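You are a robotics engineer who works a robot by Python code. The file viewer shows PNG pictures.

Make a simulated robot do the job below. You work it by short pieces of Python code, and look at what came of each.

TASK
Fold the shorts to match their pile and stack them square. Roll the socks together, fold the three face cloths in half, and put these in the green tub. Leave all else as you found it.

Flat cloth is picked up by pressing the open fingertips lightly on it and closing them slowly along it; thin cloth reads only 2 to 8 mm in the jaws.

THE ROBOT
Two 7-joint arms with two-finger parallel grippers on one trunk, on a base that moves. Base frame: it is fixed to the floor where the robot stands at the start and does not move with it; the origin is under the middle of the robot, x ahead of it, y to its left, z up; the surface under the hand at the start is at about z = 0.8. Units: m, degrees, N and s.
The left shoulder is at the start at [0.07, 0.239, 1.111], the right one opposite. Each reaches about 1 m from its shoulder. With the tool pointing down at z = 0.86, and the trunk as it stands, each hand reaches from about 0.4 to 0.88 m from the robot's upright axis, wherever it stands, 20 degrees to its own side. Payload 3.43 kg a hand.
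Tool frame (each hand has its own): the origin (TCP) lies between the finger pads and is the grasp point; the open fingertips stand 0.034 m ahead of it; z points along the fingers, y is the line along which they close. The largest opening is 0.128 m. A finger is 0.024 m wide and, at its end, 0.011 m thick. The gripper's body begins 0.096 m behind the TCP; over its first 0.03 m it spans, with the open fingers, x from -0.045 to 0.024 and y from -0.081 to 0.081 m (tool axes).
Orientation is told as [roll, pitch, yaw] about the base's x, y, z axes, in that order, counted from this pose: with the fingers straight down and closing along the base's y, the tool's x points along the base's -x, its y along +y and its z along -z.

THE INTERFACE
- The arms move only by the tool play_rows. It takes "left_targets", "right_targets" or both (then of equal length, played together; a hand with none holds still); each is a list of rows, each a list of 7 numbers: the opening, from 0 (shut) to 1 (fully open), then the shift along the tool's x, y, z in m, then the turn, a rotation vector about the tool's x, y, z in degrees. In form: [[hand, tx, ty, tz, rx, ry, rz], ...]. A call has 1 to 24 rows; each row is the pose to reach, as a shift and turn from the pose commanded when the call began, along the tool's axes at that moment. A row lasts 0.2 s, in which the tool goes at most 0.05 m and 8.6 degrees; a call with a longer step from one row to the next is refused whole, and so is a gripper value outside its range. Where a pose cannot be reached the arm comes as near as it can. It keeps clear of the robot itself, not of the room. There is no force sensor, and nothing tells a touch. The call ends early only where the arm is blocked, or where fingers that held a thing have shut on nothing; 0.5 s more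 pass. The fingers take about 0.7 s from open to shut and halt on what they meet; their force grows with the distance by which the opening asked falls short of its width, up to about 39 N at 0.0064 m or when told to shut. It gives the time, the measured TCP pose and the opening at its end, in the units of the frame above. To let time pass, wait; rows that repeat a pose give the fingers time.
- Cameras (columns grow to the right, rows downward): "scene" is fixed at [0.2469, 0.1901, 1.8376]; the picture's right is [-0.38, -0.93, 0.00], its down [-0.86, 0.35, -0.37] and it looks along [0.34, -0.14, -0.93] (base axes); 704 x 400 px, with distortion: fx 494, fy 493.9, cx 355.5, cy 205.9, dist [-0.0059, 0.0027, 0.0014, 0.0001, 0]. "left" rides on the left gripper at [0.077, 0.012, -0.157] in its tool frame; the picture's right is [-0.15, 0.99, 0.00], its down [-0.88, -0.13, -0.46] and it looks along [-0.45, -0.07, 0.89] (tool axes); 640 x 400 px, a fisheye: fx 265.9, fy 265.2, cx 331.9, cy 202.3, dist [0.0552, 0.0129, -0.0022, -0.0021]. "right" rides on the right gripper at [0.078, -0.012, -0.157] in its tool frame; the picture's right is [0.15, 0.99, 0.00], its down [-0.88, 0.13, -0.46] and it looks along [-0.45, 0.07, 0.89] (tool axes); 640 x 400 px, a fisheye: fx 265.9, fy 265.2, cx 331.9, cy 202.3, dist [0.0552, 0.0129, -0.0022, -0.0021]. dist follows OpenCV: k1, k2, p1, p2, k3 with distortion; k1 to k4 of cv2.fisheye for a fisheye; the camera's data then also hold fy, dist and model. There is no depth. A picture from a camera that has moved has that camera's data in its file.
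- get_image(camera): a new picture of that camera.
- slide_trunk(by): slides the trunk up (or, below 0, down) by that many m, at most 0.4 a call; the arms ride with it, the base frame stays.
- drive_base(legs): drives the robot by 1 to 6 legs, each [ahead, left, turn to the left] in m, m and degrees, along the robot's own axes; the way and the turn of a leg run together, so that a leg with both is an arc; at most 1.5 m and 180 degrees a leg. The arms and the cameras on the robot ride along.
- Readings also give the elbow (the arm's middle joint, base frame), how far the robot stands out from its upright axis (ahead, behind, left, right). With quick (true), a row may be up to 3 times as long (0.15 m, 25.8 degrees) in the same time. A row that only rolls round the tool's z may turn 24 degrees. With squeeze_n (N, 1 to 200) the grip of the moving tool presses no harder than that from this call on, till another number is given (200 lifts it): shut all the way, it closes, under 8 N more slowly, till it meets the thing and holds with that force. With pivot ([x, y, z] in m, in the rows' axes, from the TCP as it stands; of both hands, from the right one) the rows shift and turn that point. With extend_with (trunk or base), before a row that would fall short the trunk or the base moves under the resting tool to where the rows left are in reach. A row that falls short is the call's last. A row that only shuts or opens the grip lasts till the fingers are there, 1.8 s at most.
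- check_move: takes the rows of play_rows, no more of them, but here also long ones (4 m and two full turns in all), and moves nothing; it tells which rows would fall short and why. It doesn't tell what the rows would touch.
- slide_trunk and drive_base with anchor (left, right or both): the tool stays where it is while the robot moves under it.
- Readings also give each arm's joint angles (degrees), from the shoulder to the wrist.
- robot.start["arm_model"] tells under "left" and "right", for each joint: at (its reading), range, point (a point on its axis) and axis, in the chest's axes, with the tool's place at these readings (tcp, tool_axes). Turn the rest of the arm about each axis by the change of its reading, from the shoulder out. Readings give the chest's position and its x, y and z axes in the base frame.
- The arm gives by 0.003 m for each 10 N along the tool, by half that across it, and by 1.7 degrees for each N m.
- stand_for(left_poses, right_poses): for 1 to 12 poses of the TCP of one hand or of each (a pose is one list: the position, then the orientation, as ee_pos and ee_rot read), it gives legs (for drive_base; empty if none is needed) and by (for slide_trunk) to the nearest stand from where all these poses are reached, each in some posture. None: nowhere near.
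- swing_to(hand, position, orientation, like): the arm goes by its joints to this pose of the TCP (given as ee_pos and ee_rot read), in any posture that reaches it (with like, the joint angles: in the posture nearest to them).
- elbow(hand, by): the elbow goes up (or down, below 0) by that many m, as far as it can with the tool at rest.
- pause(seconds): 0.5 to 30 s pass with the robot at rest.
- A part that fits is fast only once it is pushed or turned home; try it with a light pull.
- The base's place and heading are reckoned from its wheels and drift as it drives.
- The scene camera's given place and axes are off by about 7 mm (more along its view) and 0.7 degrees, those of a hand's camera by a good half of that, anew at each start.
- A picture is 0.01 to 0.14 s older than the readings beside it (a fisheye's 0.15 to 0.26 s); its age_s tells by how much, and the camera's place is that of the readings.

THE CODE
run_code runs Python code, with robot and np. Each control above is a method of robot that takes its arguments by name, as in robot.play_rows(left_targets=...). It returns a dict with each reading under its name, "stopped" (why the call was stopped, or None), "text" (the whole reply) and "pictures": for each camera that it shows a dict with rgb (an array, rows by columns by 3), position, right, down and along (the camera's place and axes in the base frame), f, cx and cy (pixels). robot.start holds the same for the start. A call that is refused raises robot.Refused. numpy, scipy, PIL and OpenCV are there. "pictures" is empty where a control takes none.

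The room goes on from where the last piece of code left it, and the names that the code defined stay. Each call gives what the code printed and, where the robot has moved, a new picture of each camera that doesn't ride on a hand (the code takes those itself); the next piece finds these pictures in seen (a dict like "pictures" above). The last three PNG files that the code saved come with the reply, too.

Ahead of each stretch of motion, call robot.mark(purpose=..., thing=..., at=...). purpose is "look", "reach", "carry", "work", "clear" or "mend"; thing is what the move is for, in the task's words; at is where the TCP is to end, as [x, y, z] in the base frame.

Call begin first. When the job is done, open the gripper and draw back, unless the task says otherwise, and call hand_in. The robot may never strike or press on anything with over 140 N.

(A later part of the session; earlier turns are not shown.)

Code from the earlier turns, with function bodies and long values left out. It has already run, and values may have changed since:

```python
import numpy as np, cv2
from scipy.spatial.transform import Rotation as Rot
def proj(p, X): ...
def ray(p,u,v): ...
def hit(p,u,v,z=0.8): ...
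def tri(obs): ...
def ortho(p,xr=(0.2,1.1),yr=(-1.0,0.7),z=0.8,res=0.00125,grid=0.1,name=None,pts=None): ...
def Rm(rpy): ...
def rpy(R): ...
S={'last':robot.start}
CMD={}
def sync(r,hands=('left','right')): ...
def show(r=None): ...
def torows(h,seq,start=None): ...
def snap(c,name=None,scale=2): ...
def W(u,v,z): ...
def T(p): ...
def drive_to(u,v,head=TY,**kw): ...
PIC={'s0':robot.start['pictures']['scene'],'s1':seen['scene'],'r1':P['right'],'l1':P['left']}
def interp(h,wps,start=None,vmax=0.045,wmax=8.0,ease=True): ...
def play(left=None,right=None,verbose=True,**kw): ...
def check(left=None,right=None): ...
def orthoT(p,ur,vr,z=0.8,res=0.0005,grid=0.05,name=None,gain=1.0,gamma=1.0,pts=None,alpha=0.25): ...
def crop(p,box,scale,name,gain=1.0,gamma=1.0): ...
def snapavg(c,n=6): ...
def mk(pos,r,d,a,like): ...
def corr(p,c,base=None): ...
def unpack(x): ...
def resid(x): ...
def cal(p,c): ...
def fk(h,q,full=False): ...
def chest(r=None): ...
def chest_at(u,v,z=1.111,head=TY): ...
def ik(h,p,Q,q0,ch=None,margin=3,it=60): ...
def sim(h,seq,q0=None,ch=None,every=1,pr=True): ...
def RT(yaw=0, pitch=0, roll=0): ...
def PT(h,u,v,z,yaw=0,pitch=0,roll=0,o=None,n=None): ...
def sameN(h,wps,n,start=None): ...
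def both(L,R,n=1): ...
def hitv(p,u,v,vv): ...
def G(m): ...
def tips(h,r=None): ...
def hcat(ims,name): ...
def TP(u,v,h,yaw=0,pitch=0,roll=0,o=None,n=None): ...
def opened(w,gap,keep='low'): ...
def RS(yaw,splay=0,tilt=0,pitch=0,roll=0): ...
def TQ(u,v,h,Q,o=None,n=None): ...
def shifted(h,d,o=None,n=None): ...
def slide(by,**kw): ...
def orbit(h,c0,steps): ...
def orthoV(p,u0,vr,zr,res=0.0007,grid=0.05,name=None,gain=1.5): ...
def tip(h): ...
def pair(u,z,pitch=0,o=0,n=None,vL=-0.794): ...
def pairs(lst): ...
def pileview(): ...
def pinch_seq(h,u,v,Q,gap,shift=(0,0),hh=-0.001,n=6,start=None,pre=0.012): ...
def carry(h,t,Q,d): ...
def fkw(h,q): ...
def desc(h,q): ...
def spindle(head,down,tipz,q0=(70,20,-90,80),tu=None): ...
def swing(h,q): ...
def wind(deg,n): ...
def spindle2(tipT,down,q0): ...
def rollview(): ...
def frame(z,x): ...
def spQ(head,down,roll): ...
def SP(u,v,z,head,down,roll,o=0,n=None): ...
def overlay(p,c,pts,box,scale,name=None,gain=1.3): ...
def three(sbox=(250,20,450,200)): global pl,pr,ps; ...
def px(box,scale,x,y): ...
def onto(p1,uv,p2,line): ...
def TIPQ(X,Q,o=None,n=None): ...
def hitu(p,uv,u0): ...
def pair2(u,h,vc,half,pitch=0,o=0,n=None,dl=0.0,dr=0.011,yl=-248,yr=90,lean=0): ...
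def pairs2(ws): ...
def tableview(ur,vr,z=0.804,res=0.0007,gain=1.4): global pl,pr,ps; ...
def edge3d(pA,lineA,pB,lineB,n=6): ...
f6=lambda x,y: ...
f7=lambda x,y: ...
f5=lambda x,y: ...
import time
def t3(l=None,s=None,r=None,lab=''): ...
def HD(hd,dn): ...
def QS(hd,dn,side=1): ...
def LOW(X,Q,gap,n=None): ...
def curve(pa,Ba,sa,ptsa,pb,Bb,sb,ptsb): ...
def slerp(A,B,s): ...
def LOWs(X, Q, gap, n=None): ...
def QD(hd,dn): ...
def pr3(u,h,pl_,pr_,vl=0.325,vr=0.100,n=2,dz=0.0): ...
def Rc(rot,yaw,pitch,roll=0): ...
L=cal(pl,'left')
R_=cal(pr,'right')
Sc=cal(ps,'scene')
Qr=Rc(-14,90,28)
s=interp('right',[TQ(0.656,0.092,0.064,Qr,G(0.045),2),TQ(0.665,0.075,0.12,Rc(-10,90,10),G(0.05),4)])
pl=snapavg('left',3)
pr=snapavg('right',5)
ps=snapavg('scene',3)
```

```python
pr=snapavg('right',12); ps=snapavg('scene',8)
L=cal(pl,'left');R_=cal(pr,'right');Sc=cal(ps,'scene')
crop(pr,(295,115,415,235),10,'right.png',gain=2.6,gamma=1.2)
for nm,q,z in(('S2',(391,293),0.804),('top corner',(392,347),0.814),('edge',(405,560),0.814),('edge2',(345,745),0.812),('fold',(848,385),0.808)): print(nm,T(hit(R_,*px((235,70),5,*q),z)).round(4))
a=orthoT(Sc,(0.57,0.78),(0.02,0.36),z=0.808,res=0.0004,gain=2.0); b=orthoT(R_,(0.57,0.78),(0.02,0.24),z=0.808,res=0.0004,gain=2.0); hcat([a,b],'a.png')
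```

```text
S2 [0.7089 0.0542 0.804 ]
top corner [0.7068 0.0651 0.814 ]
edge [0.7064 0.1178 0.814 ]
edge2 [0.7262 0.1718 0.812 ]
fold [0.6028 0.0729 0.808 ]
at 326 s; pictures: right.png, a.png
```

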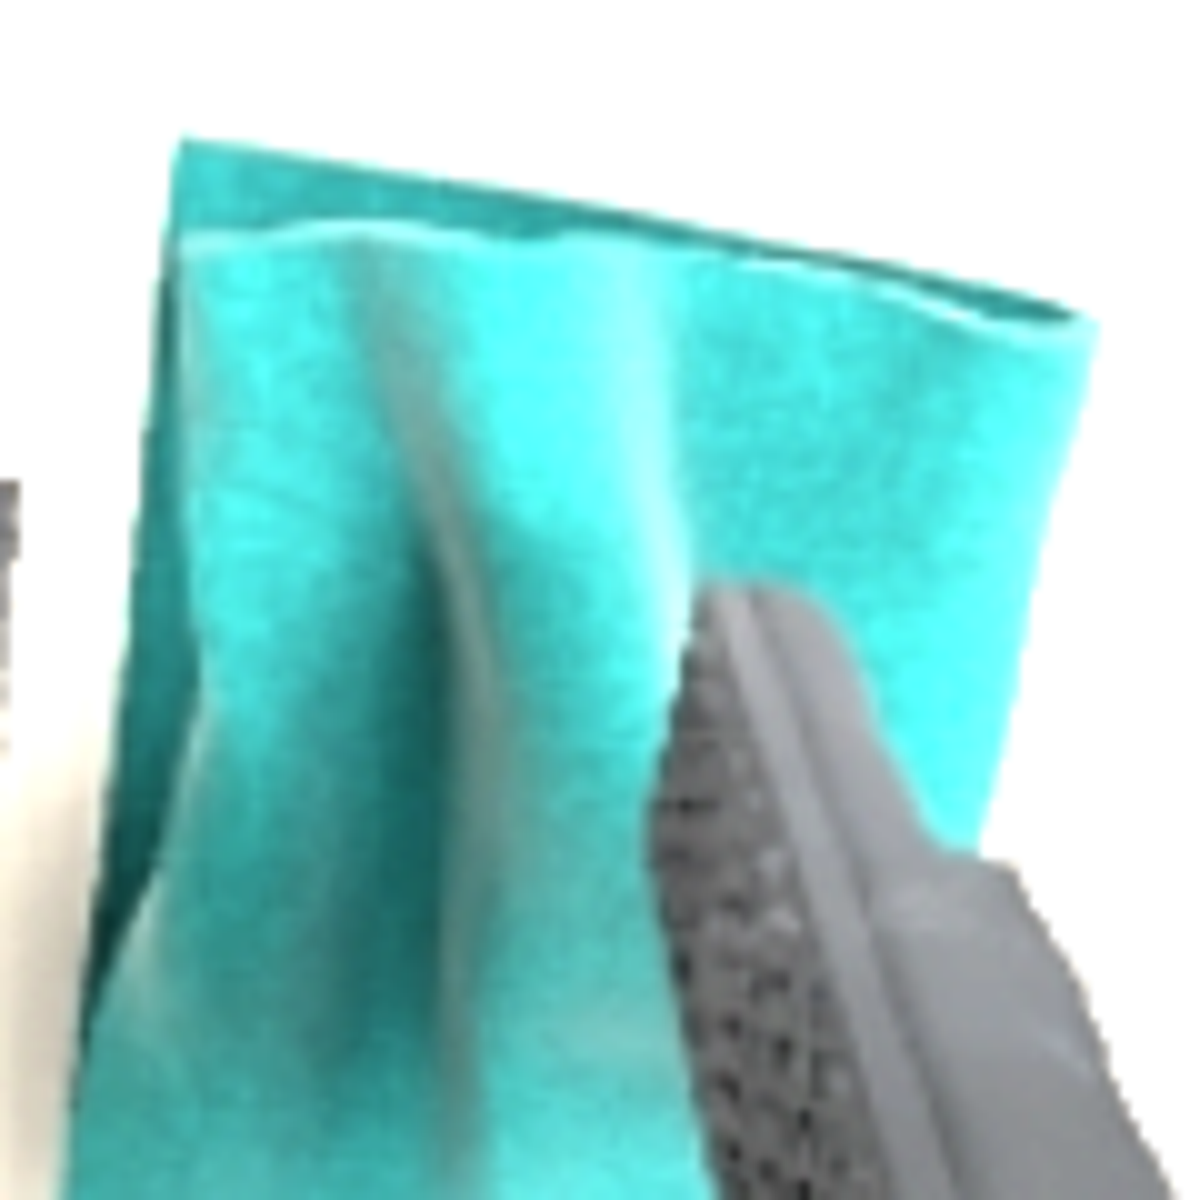

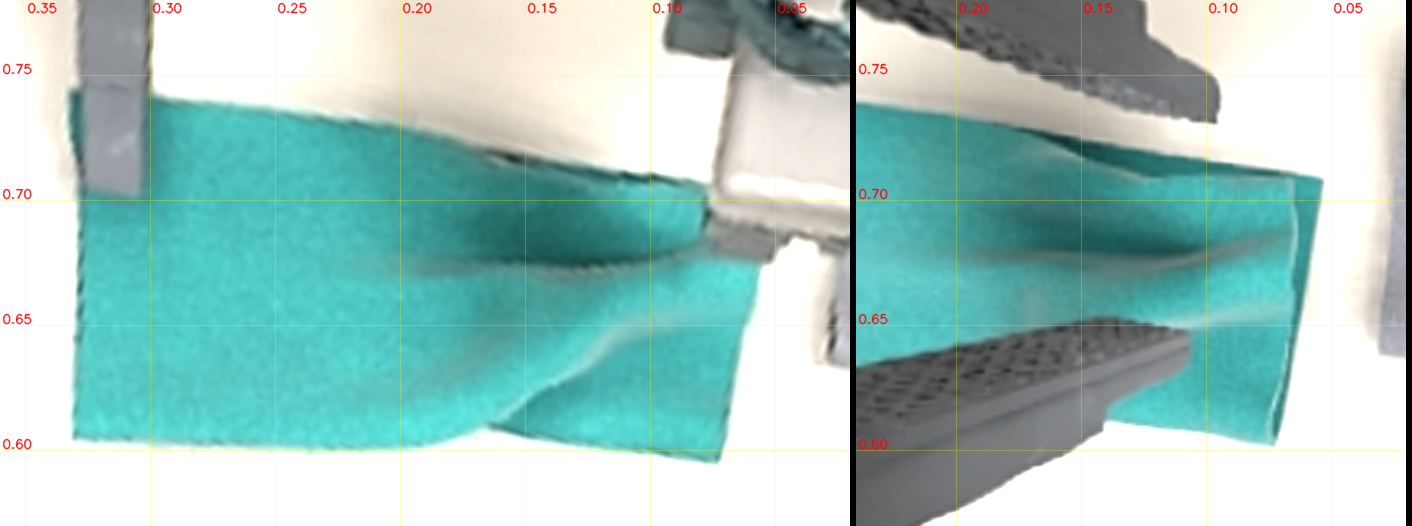

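```python
robot.mark(purpose='mend',thing='teal face cloth',at=[float(x) for x in TP(0.78,0.20,0.44,-90)[0]])
sl=interp('left',[TQ(0.69,0.31,0.07,Rc(-6,-90,-25),0,3),TP(0.69,0.28,0.20,-90,-8,o=0,n=4),TP(0.73,0.23,0.35,-90,0,o=0,n=5),TP(0.765,0.20,0.44,-90,0,o=0,n=4)])
sr=sameN('right',[TP(0.68,-0.02,0.19,80,8,25,G(0.04)),TQ(0.70,0.0,0.215,QD(68,10),G(0.036))],len(sl))
print(len(sl),len(sr)); sim('right',sr,every=5); sim('left',sl,every=5)
c=check(left=sl,right=sr)
if 'every row' in c['text']:
    r=play(left=sl,right=sr); time.sleep(1.5)
    pl=snapavg('left',3); pr=snapavg('right',4); ps=snapavg('scene',3)
    PIC['l16']=pl; PIC['r16']=pr; PIC['s16']=ps
    crop(pr,(210,90,450,290),5,'right.png',gain=1.8); crop(ps,(195,0,365,170),6,'a.png',gain=1.7); crop(pl,(250,80,430,260),5,'left.png',gain=1.7)
```

```text
16 16
right 0 [0.662 0.055 0.969] [ 89.  21. -96. 121.  75. -83.  21.] err 0.0 0.0 elb [ 0.65 -0.3   1.23]
right 5 [ 0.677 -0.034  1.023] [ 83.  49. -84. 128.  83. -63.  -2.] err 0.0 0.0 elb [ 0.54 -0.47  1.21]
right 10 [ 0.682 -0.033  1.023] [ 65.  59. -75. 129.  79. -38.  -8.] err 0.0 0.0 elb [ 0.47 -0.52  1.15]
right 15 [ 0.687 -0.031  1.023] [ 44.  61. -66. 126. 102. -11. -39.] err 0.0 0.0 elb [ 0.41 -0.53  1.09]
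left 0 [0.721 0.311 0.864] [  84.   30. -110.   77.  112.  -94.  -53.] err 0.0 0.0 elb [0.62 0.5  1.19]
left 5 [0.697 0.287 1.002] [  98.   42. -104.  108.  104.  -86.  -27.] err 0.0 0.0 elb [0.58 0.57 1.29]
left 10 [0.723 0.24  1.156] [ 116.   36. -103.  107.  112.  -87.  -23.] err 0.0 0.0 elb [0.57 0.54 1.4 ]
left 15 [0.765 0.2   1.276] [ 127.   26. -106.   88.  122.  -93.  -32.] err 0.0 0.0 elb [0.57 0.47 1.48]
every row is in reach
t 330.4 stopped: None base [0.1714, 0.06, -5.1] chest z 1.2462
  left [0.7799, 0.1305, 1.275] [-0.2, -0.1, -95.3] open 0.0029 q [118.0, 27.8, -91.4, 88.9, 114.9, -101.7, -26.4] elb [0.63, 0.426, 1.431]
  right [0.6822, -0.0927, 1.0221] [1.2, -80.3, 61.3] open 0.0367 q [46.5, 61.2, -69.2, 126.8, 101.1, -8.9, -38.4] elb [0.364, -0.564, 1.095]
at 333 s; pictures: scene, right.png, a.png, left.png
```

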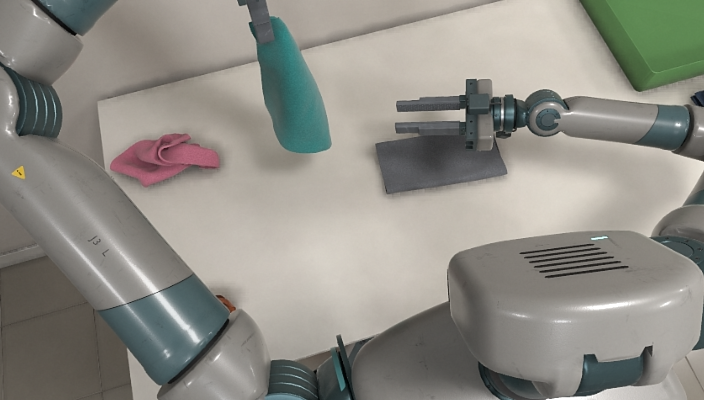

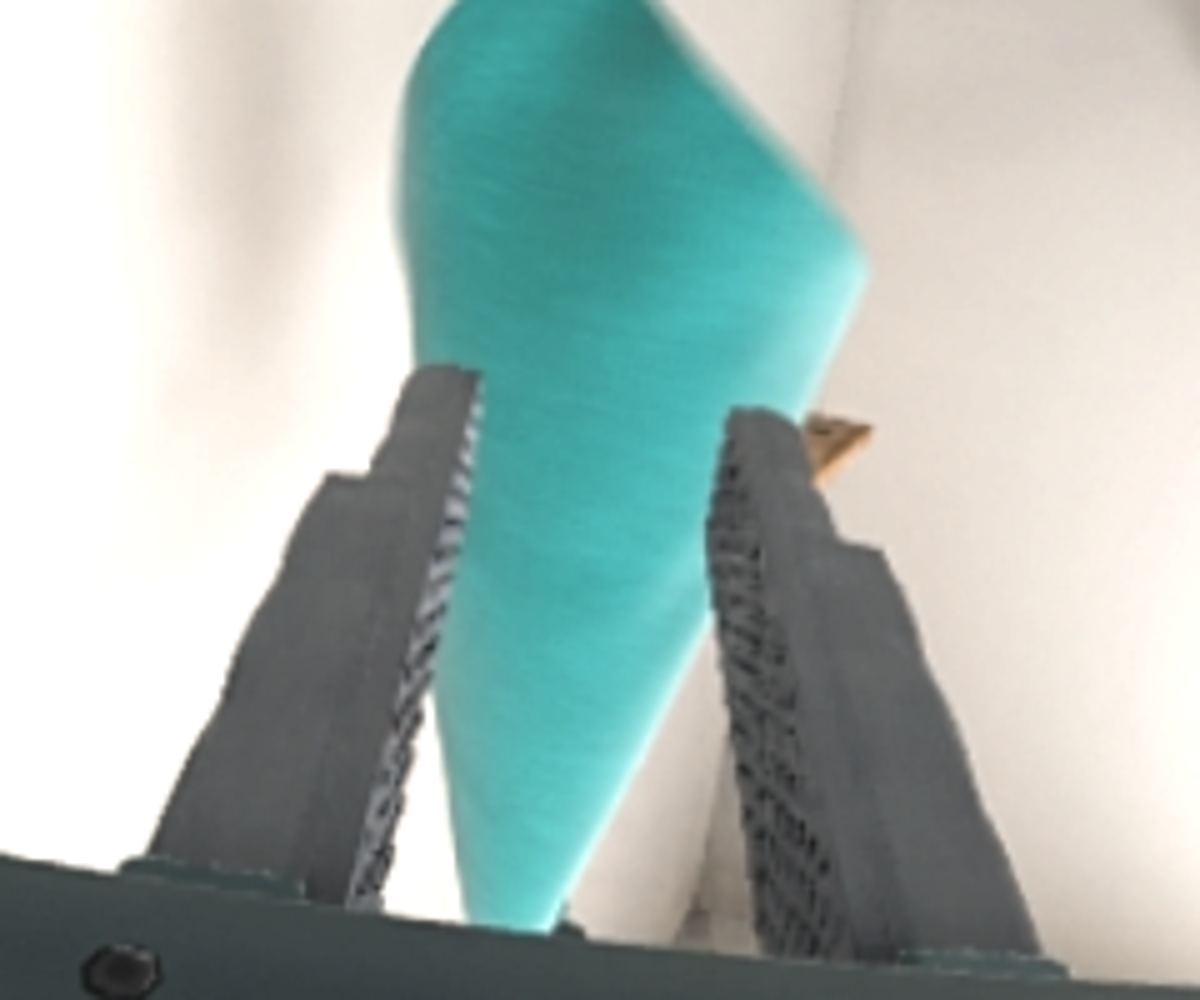

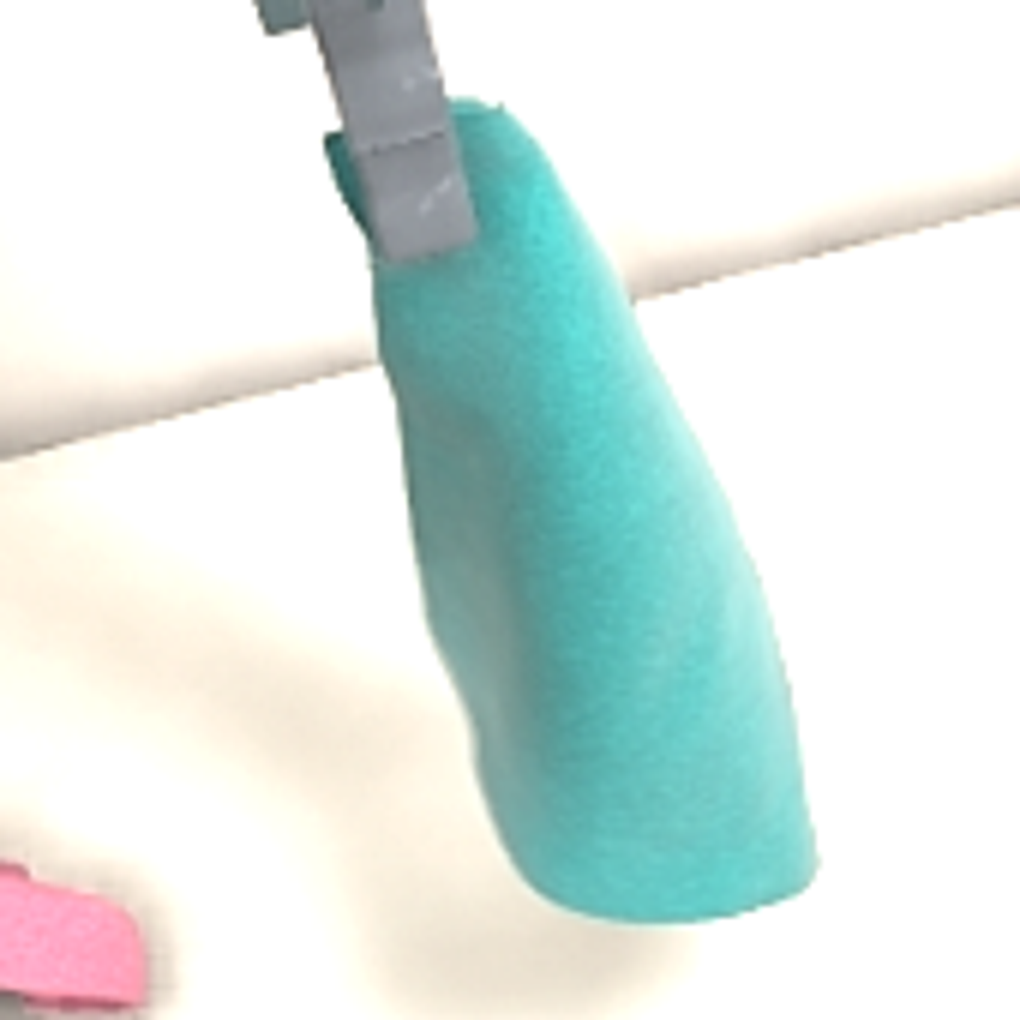

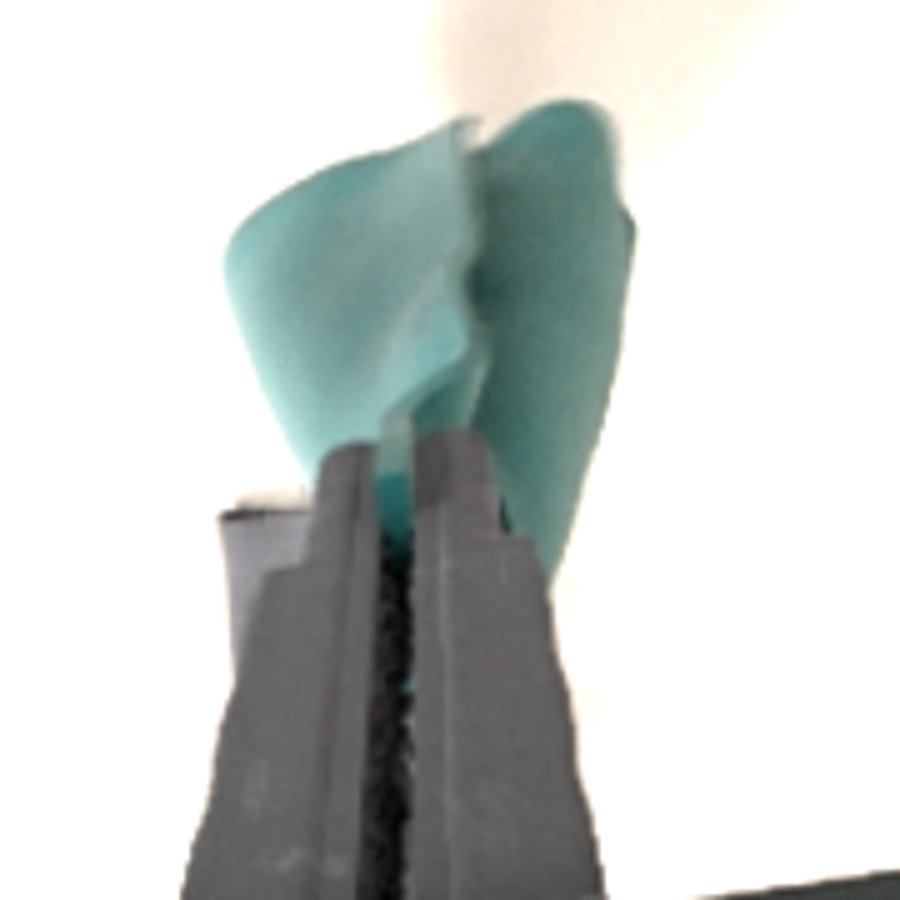

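```python
pl=snapavg('left',6); pr=snapavg('right',5); ps=snapavg('scene',3)
PIC['l16']=pl; PIC['r16']=pr; PIC['s16']=ps
crop(pr,(230,20,450,300),4,'right.png',gain=1.6); crop(pl,(285,85,395,215),9,'left.png',gain=2.4)
```

```text
at 336 s; pictures: right.png, left.png
```

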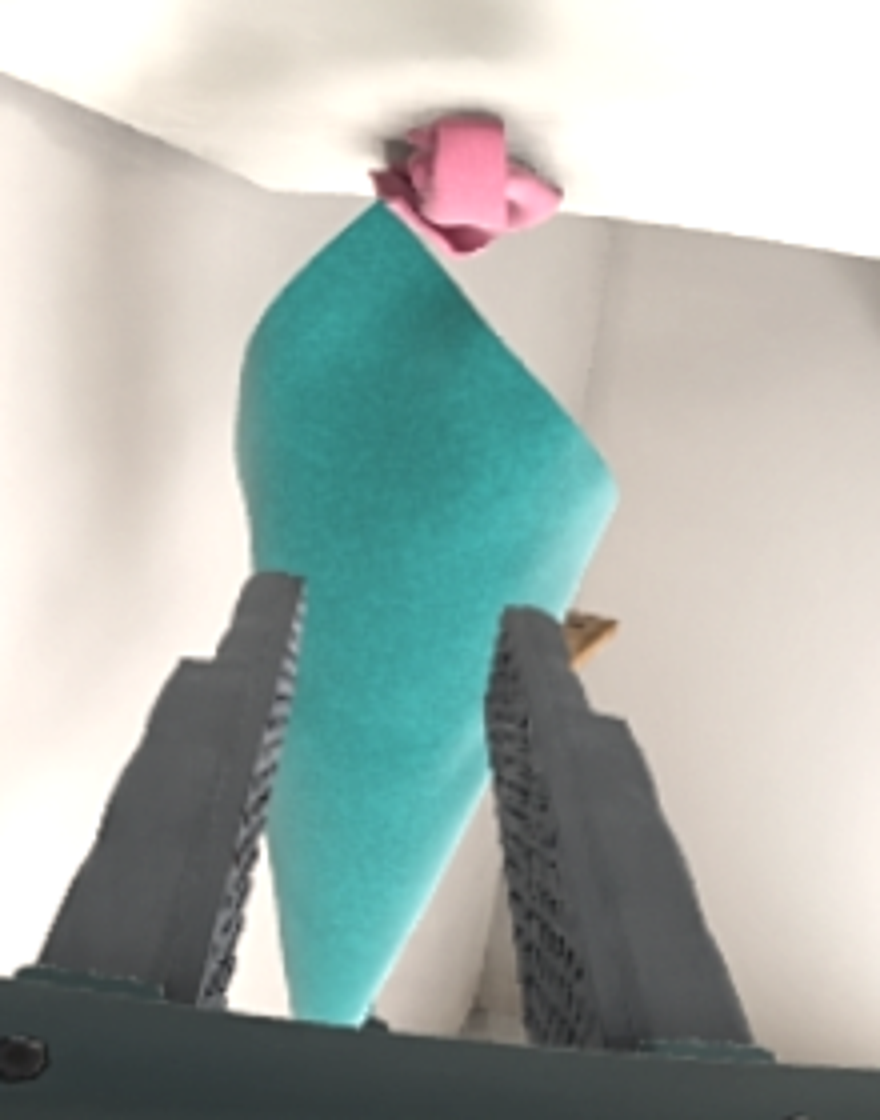

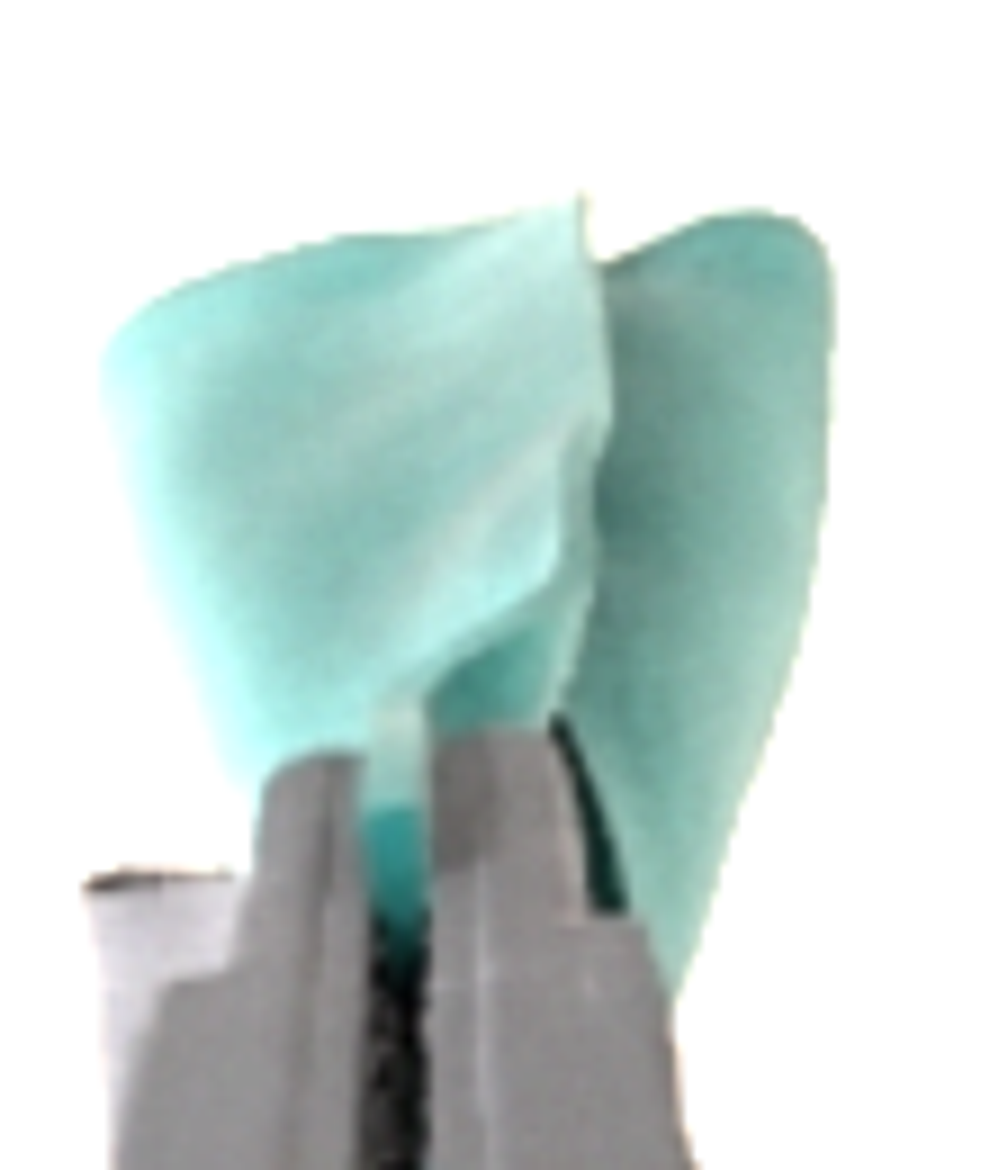

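```python
Lw=[TP(0.80,0.19,0.435,-135,30,22,o=0),TP(0.83,0.18,0.425,-172,66,6,o=0)]
Rw=[TQ(0.68,0.06,0.19,QD(45,10),G(0.036))]
b=both(Lw,Rw,16); print(len(b['left']))
q,w=sim('left',b['left'],every=4); q,w=sim('right',b['right'],every=8)
c=check(**b)
if 'every row' in c['text']:
    robot.mark(purpose='mend',thing='teal face cloth',at=[float(x) for x in Lw[-1][0]])
    r=play(**b); time.sleep(2.0)
    pl=snapavg('left',3); pr=snapavg('right',4); ps=snapavg('scene',3)
    PIC['l17']=pl; PIC['r17']=pr; PIC['s17']=ps
    crop(pr,(210,30,470,300),4,'right.png',gain=1.6); crop(ps,(195,0,385,170),6,'a.png',gain=1.7); crop(pl,(200,80,460,300),4,'left.png',gain=1.7)
```

```text
16
left 0 [0.767 0.197 1.275] [ 127.   25. -107.   89.  120.  -93.  -35.] err 0.0 0.0 elb [0.57 0.46 1.48]
left 4 [0.776 0.187 1.269] [ 131.   19. -111.   96.  108.  -91.  -45.] err 0.0 0.0 elb [0.56 0.42 1.51]
left 8 [0.785 0.177 1.263] [ 132.   17. -113.  106.   93.  -90.  -51.] err 0.0 0.0 elb [0.56 0.4  1.52]
left 12 [0.793 0.177 1.25 ] [ 129.   21. -112.  121.   68.  -89.  -53.] err 0.0 0.0 elb [0.57 0.43 1.5 ]
left 15 [0.799 0.176 1.241] [ 124.   26. -112.  130.   47.  -90.  -59.] err 0.0 0.0 elb [0.58 0.47 1.46]
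right 0 [ 0.686 -0.027  1.021] [ 52.  61. -77. 127.  84.  -5. -20.] err 0.0 0.0 elb [ 0.43 -0.53  1.11]
right 8 [0.67  0.007 1.009] [ 19.  45. -42. 136.  36. -31.  13.] err 0.0 0.0 elb [ 0.36 -0.46  0.96]
right 15 [0.656 0.036 0.998] [ 10.  31. -37. 141.  16. -45.  18.] err 0.0 0.0 elb [ 0.32 -0.37  0.88]
every row is in reach
t 339.8 stopped: None base [0.1714, 0.06, -5.1] chest z 1.2466
  left [0.8122, 0.1036, 1.2402] [11.7, 65.6, -165.7] open 0.0029 q [124.8, 25.2, -113.0, 130.7, 47.2, -90.0, -58.1] elb [0.616, 0.412, 1.465]
  right [0.6577, -0.0228, 0.9977] [1.8, -80.1, 37.7] open 0.0367 q [9.3, 31.5, -37.3, 141.0, 15.6, -44.8, 18.5] elb [0.288, -0.402, 0.881]
at 343 s; pictures: scene, right.png, a.png, left.png
```

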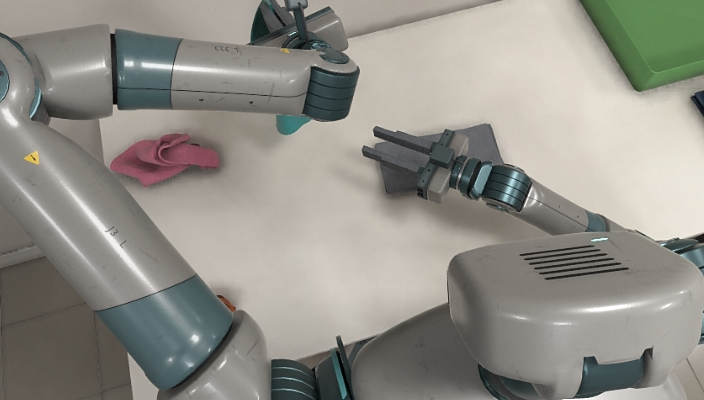

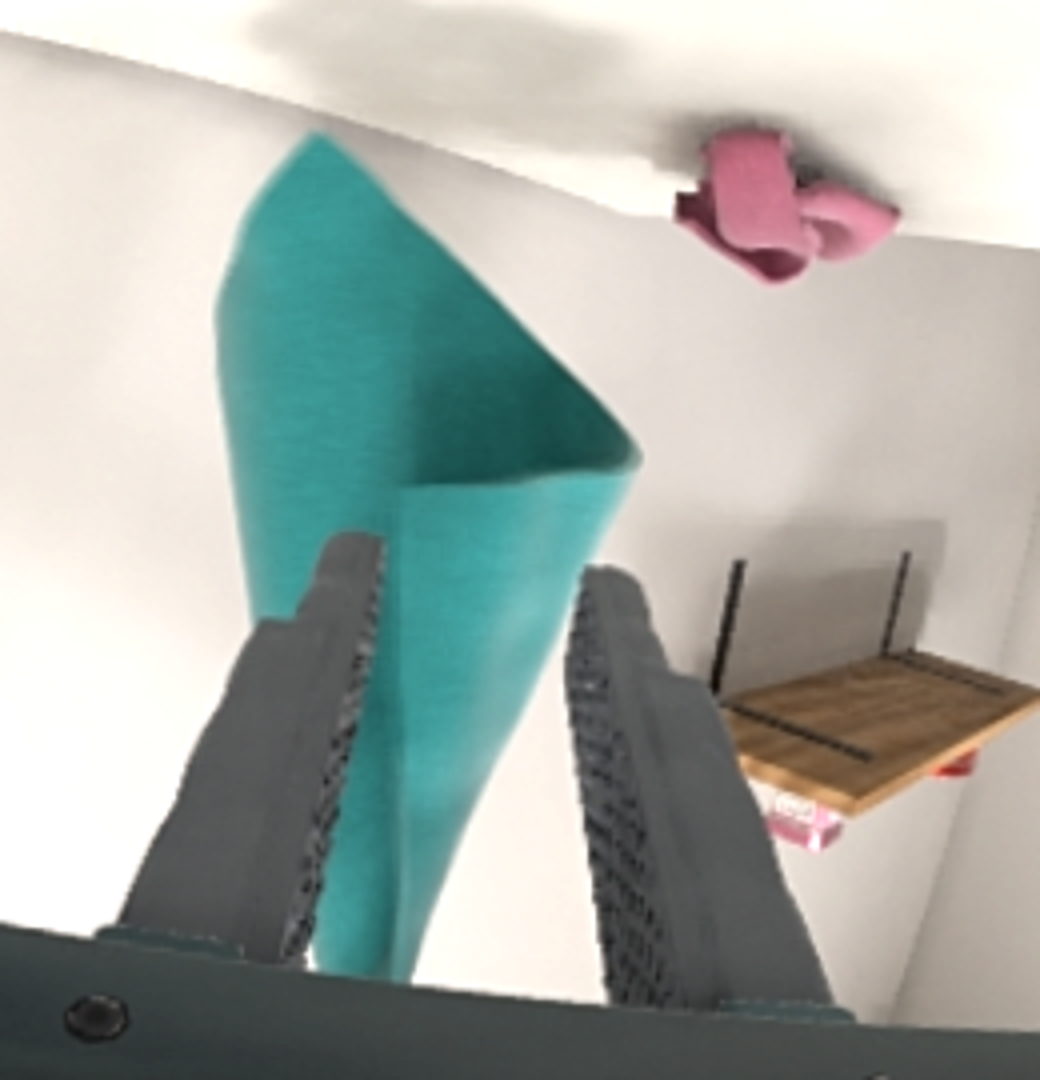

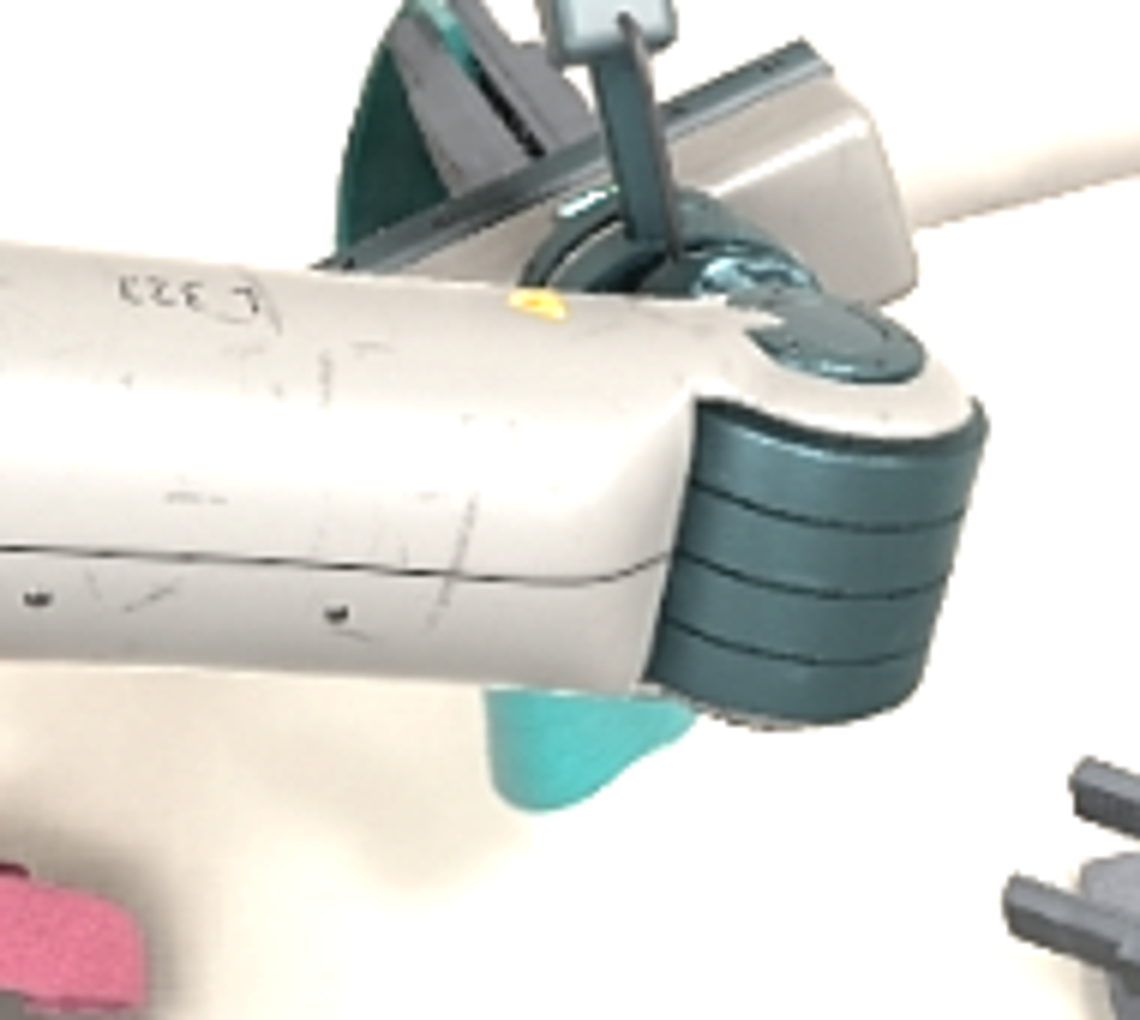

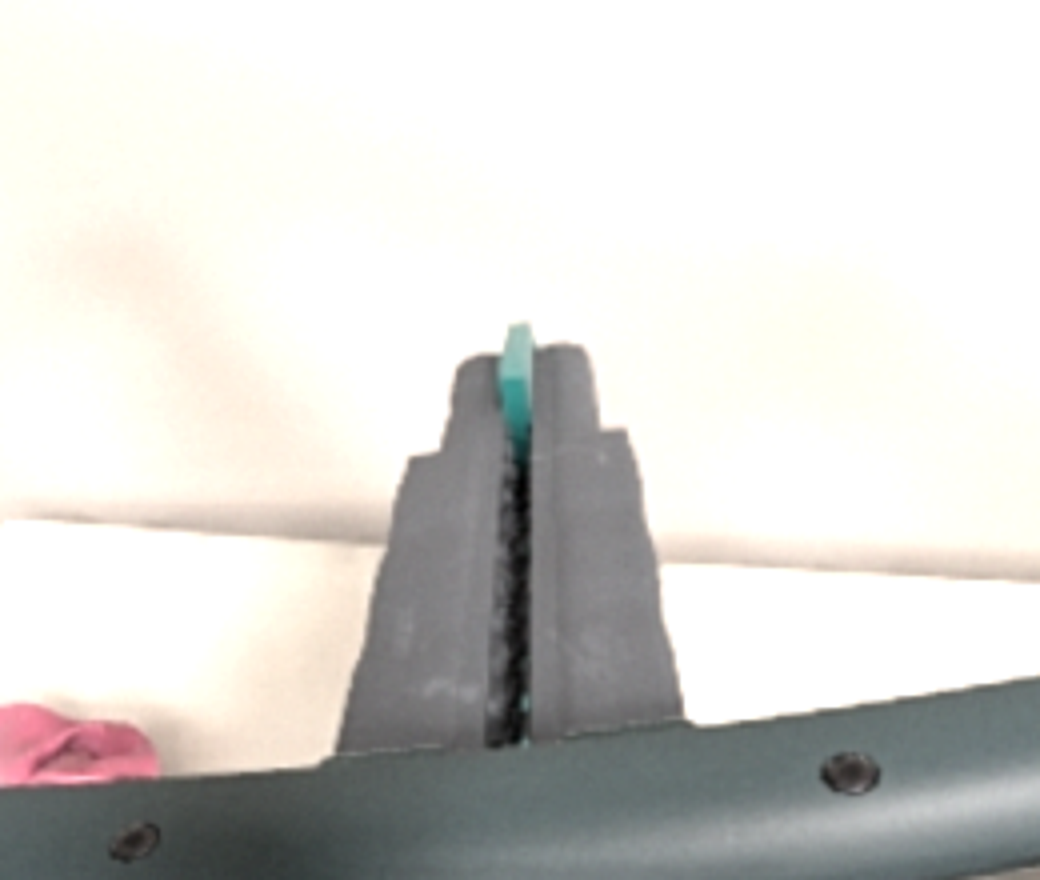

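```python
pr=snapavg('right',6); ps=snapavg('scene',6); PIC['r17']=pr; PIC['s17']=ps
R_=cal(pr,'right');Sc=cal(ps,'scene')
BR=(210,30); BS=(195,0); sr_,ss_=4,6
eb=curve(Sc,BS,6,[(500,790),(540,812),(590,795),(640,752),(695,718)],R_,BR,4,[(560,370),(640,460),(600,472),(520,480),(400,487)])
w=ray(R_,*px(BR,4,400,487))
for dd in(0.33,0.36,0.39,0.42):
    Y=R_['position']+w*dd; print(T(Y).round(3),'scene',((proj(Sc,Y)+0.5-np.array(BS))*6).round(),round(np.linalg.norm(Y-tip('left')),3))
crop(pr,(280,120,380,260),8,'right.png',gain=2.2); crop(ps,(265,105,325,145),16,'a.png',gain=1.6)
```

```text
(500, 790) [0.7639 0.2215 0.9702] 0.0012
(540, 812) [0.7541 0.21   0.9687] 0.0027
(590, 795) [0.7512 0.1941 0.9712] 0.0
(640, 752) [0.7586 0.1744 0.9769] 0.0001
(695, 718) [0.7639 0.1537 0.98  ] 0.0
[0.79  0.134 0.987] scene [730. 627.] 0.248
[0.812 0.154 0.99 ] scene [654. 583.] 0.239
[0.834 0.174 0.994] scene [579. 540.] 0.233
[0.856 0.194 0.997] scene [503. 496.] 0.232
at 347 s; pictures: right.png, a.png
```

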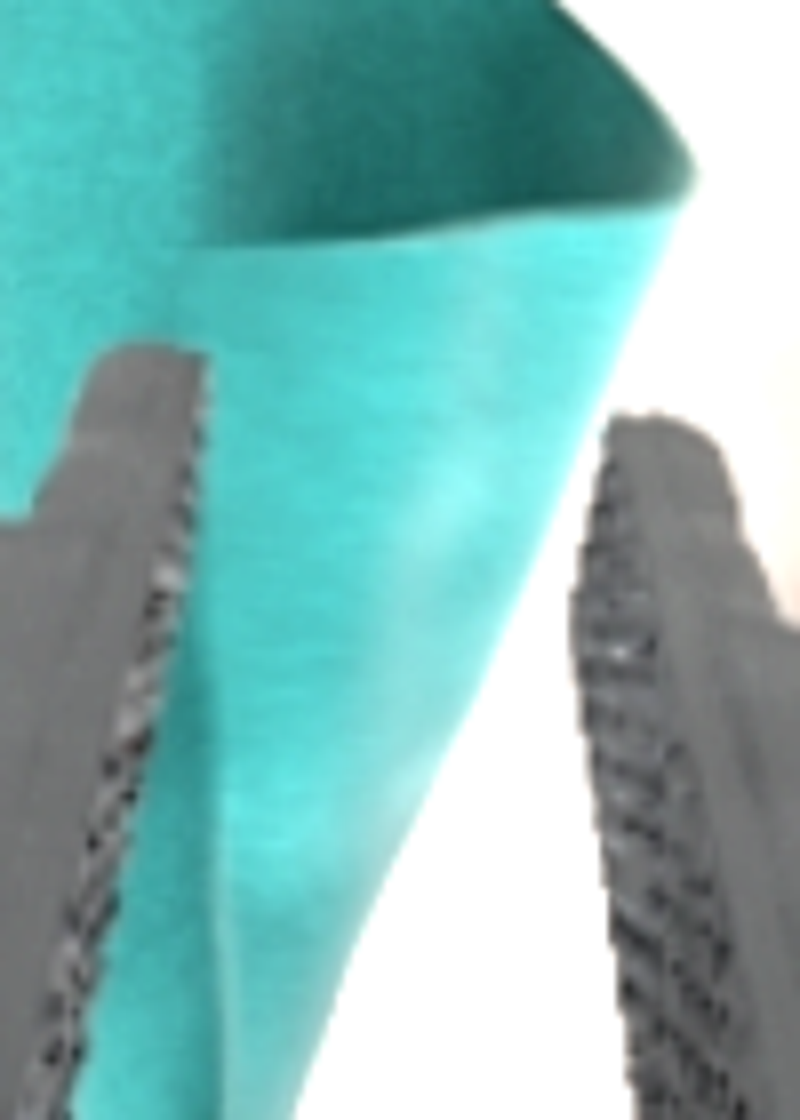

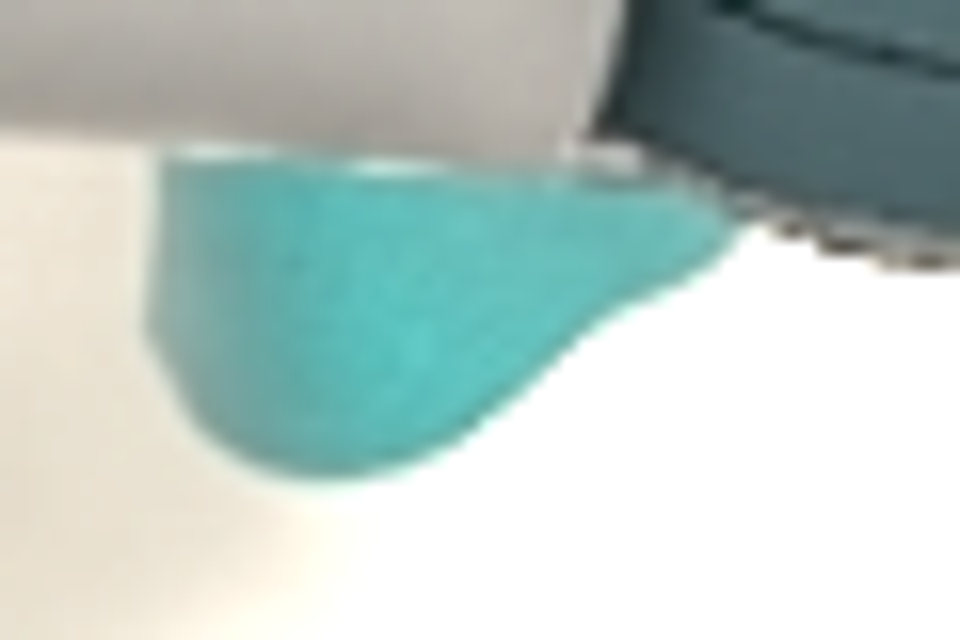

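```python
robot.mark(purpose='mend',thing='teal face cloth',at=[float(x) for x in TQ(0.765,0.06,0.20,QD(85,6))[0]])
r=robot.elbow(hand='right',by=0.2); S['last']=r; show(r)
Ql=Rot.from_euler('z',-40,degrees=True).as_matrix()@CMD['left'][1]
b=both([TQ(0.83,0.17,0.425,Ql,0)],[TQ(0.765,0.06,0.20,QD(85,6),G(0.036))],10)
sim('left',b['left'],every=9); sim('right',b['right'],every=9)
c=check(**b)
if 'every row' in c['text'] and r['right_elbow'][2]>1.0:
    r=play(**b); time.sleep(2.0)
    pr=snapavg('right',4); ps=snapavg('scene',4)
    PIC['r18']=pr; PIC['s18']=ps
    crop(pr,(210,30,470,300),4,'right.png',gain=1.6); crop(ps,(235,10,385,160),7,'a.png',gain=1.7)
```

```text
t 349.4 stopped: None base [0.1714, 0.06, -5.1] chest z 1.2461
  left [0.8123, 0.1038, 1.2401] [11.8, 65.5, -165.6] open 0.0029 q [124.8, 25.2, -112.9, 130.7, 47.4, -90.0, -58.1] elb [0.616, 0.412, 1.465]
  right [0.6578, -0.0226, 0.9977] [1.8, -80.2, 37.8] open 0.0367 q [58.3, 47.5, -99.4, 141.2, -29.0, -51.6, 86.2] elb [0.456, -0.506, 1.077]
left 0 [0.8   0.178 1.241] [ 121.   29. -109.  132.   44.  -88.  -64.] err 0.0 0.0 elb [0.58 0.49 1.44]
left 9 [0.804 0.187 1.241] [ 103.   52.  -90.  129.   47.  -51. -110.] err 0.0 0.0 elb [0.52 0.63 1.31]
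right 0 [0.666 0.035 0.999] [ 57.  50. -95. 138. -26. -42.  85.] err 0.0 0.0 elb [ 0.49 -0.47  1.08]
right 9 [0.762 0.026 1.006] [ 60.  46. -80.  99. -20.  32.  84.] err 0.0 0.0 elb [ 0.52 -0.45  1.09]
every row is in reach
t 352.7 stopped: None base [0.1714, 0.06, -5.1] chest z 1.2464
  left [0.8177, 0.114, 1.2399] [11.8, 65.5, 154.5] open 0.0029 q [125.9, 48.4, -118.6, 130.3, 37.5, -39.3, -90.5] elb [0.551, 0.565, 1.413]
  right [0.762, -0.0428, 1.005] [1.4, -84.2, 78.0] open 0.0367 q [52.4, 44.9, -68.7, 100.3, -34.0, 34.0, 95.0] elb [0.458, -0.492, 1.058]
at 353 s; pictures: scene, right.png, a.png
```

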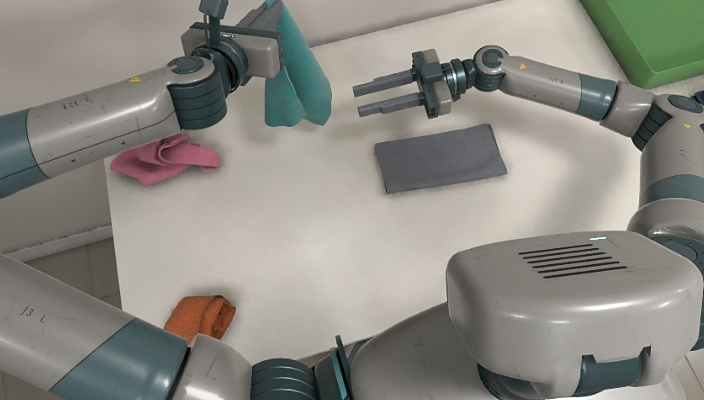

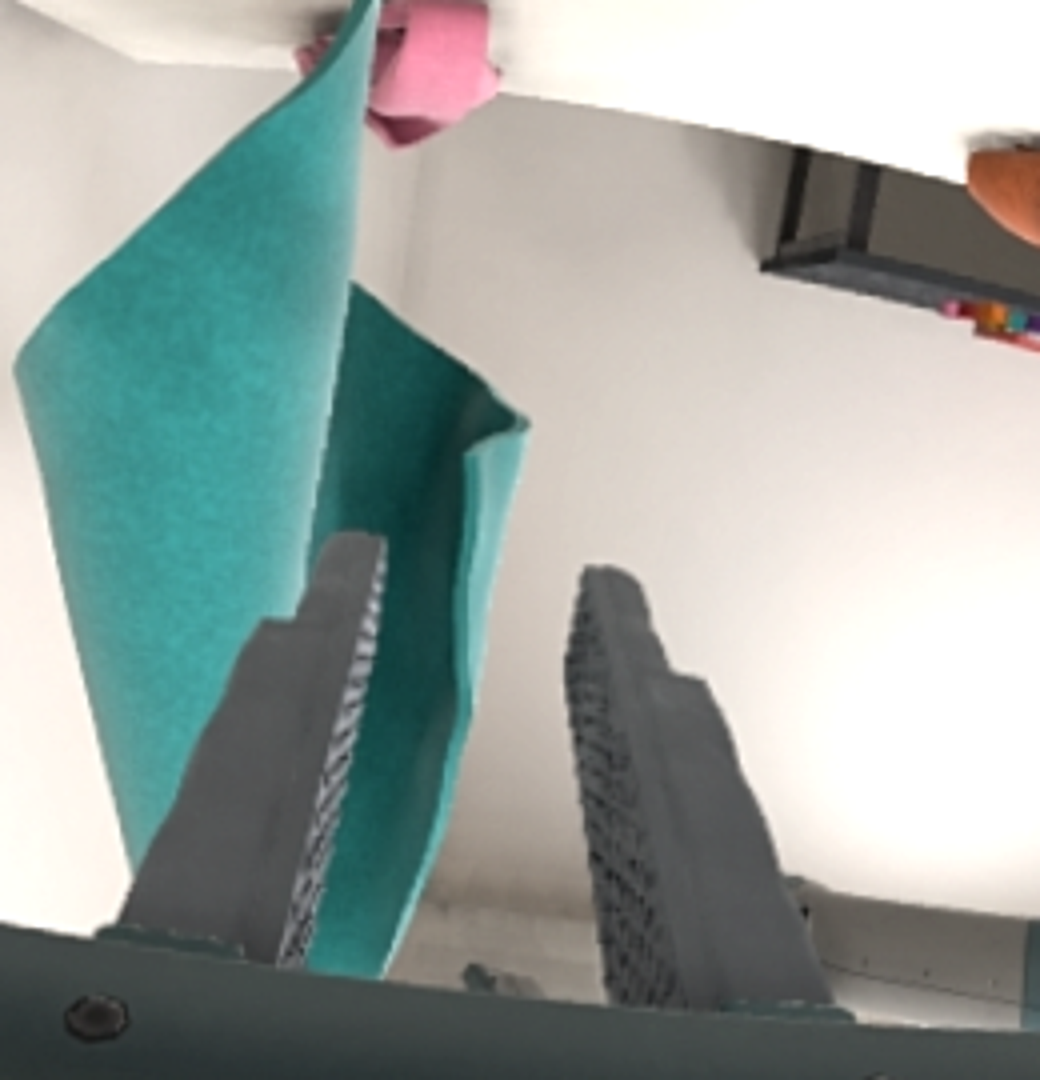

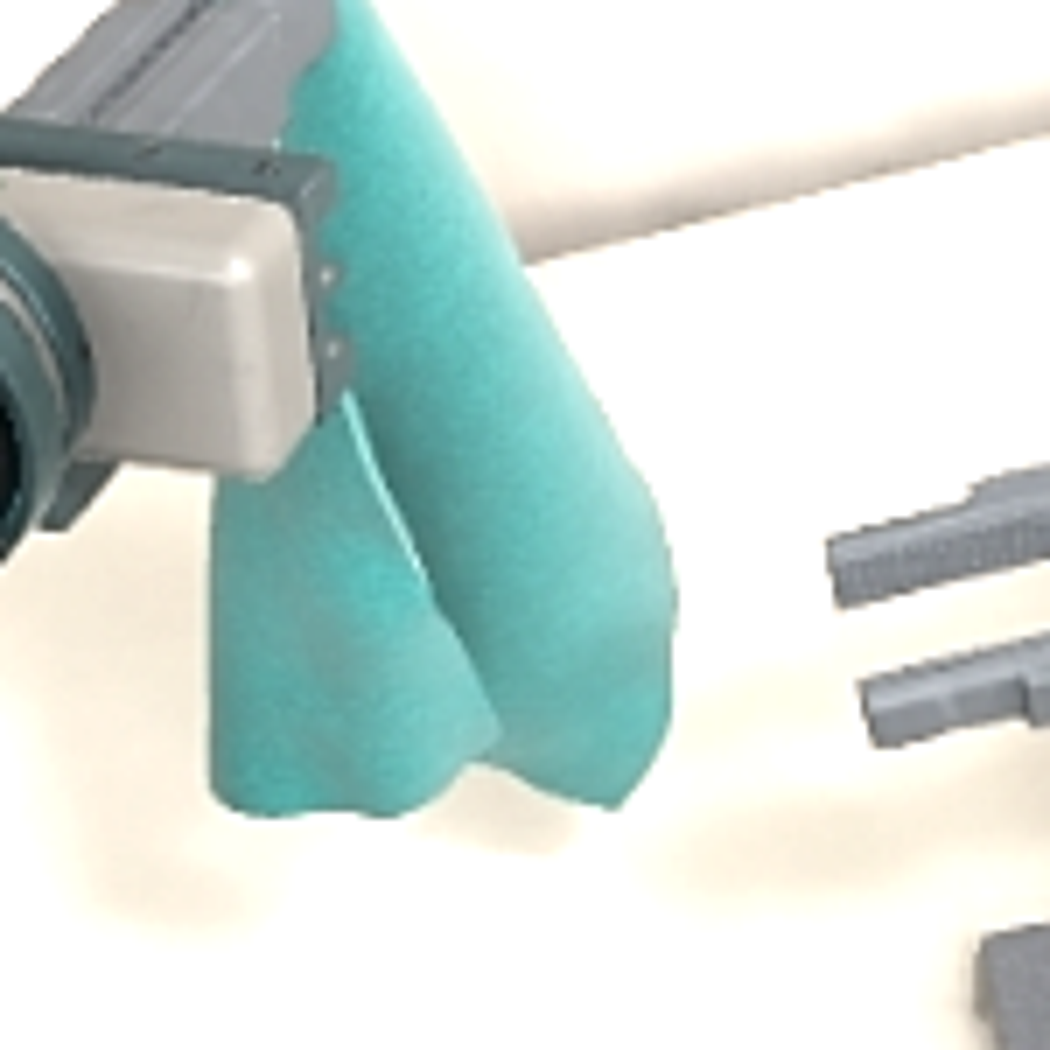

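```python
pr=snapavg('right',4); ps=snapavg('scene',4)
R_=cal(pr,'right');Sc=cal(ps,'scene')
crop(pr,(290,90,370,260),6,'right.png',gain=2.2); crop(ps,(258,55,338,135),12,'a.png',gain=1.7)
BR=(210,30); BS=(235,10); sr_,ss_=4,7
C1=t3(None,(500,735),(470,452),'corner'); print(np.linalg.norm(C1-tip('left')))
t3(None,(618,808),(372,0),'lowest')
print('side'); ek=curve(Sc,BS,7,[(470,670),(435,595),(390,495),(345,395)],R_,BR,4,[(470,452),(468,530),(462,620),(465,720),(440,830),(385,975)])
print('rim'); eb=curve(Sc,BS,7,[(470,765),(430,800),(385,818),(330,812),(260,816),(215,790)],R_,BR,4,[(470,452),(500,432),(528,424),(510,405),(480,378),(420,335),(352,283)])
```

```text
corner [0.7781 0.159  0.9857] [0.004 0.004]
0.24705184713347056
lowest [0.8131 0.1234 0.875 ] [0.0044 0.0044]
side
(470, 670) [0.7792 0.1639 1.012 ] 0.0
(435, 595) [0.7751 0.1694 1.0554] 0.0
(390, 495) [0.7745 0.1753 1.1022] 0.0001
(345, 395) [0.7796 0.1805 1.1373] 0.0
rim
(470, 765) [0.7742 0.1697 0.9735] 0.0
(430, 800) [0.7655 0.1835 0.9792] 0.0024
(385, 818) [0.7648 0.197  0.9799] 0.0038
(330, 812) [0.767  0.2116 0.9828] 0.0016
(260, 816) [0.7685 0.2309 0.9855] 0.0004
(215, 790) [0.7879 0.2415 0.9737] 0.0
at 353 s; pictures: right.png, a.png
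```

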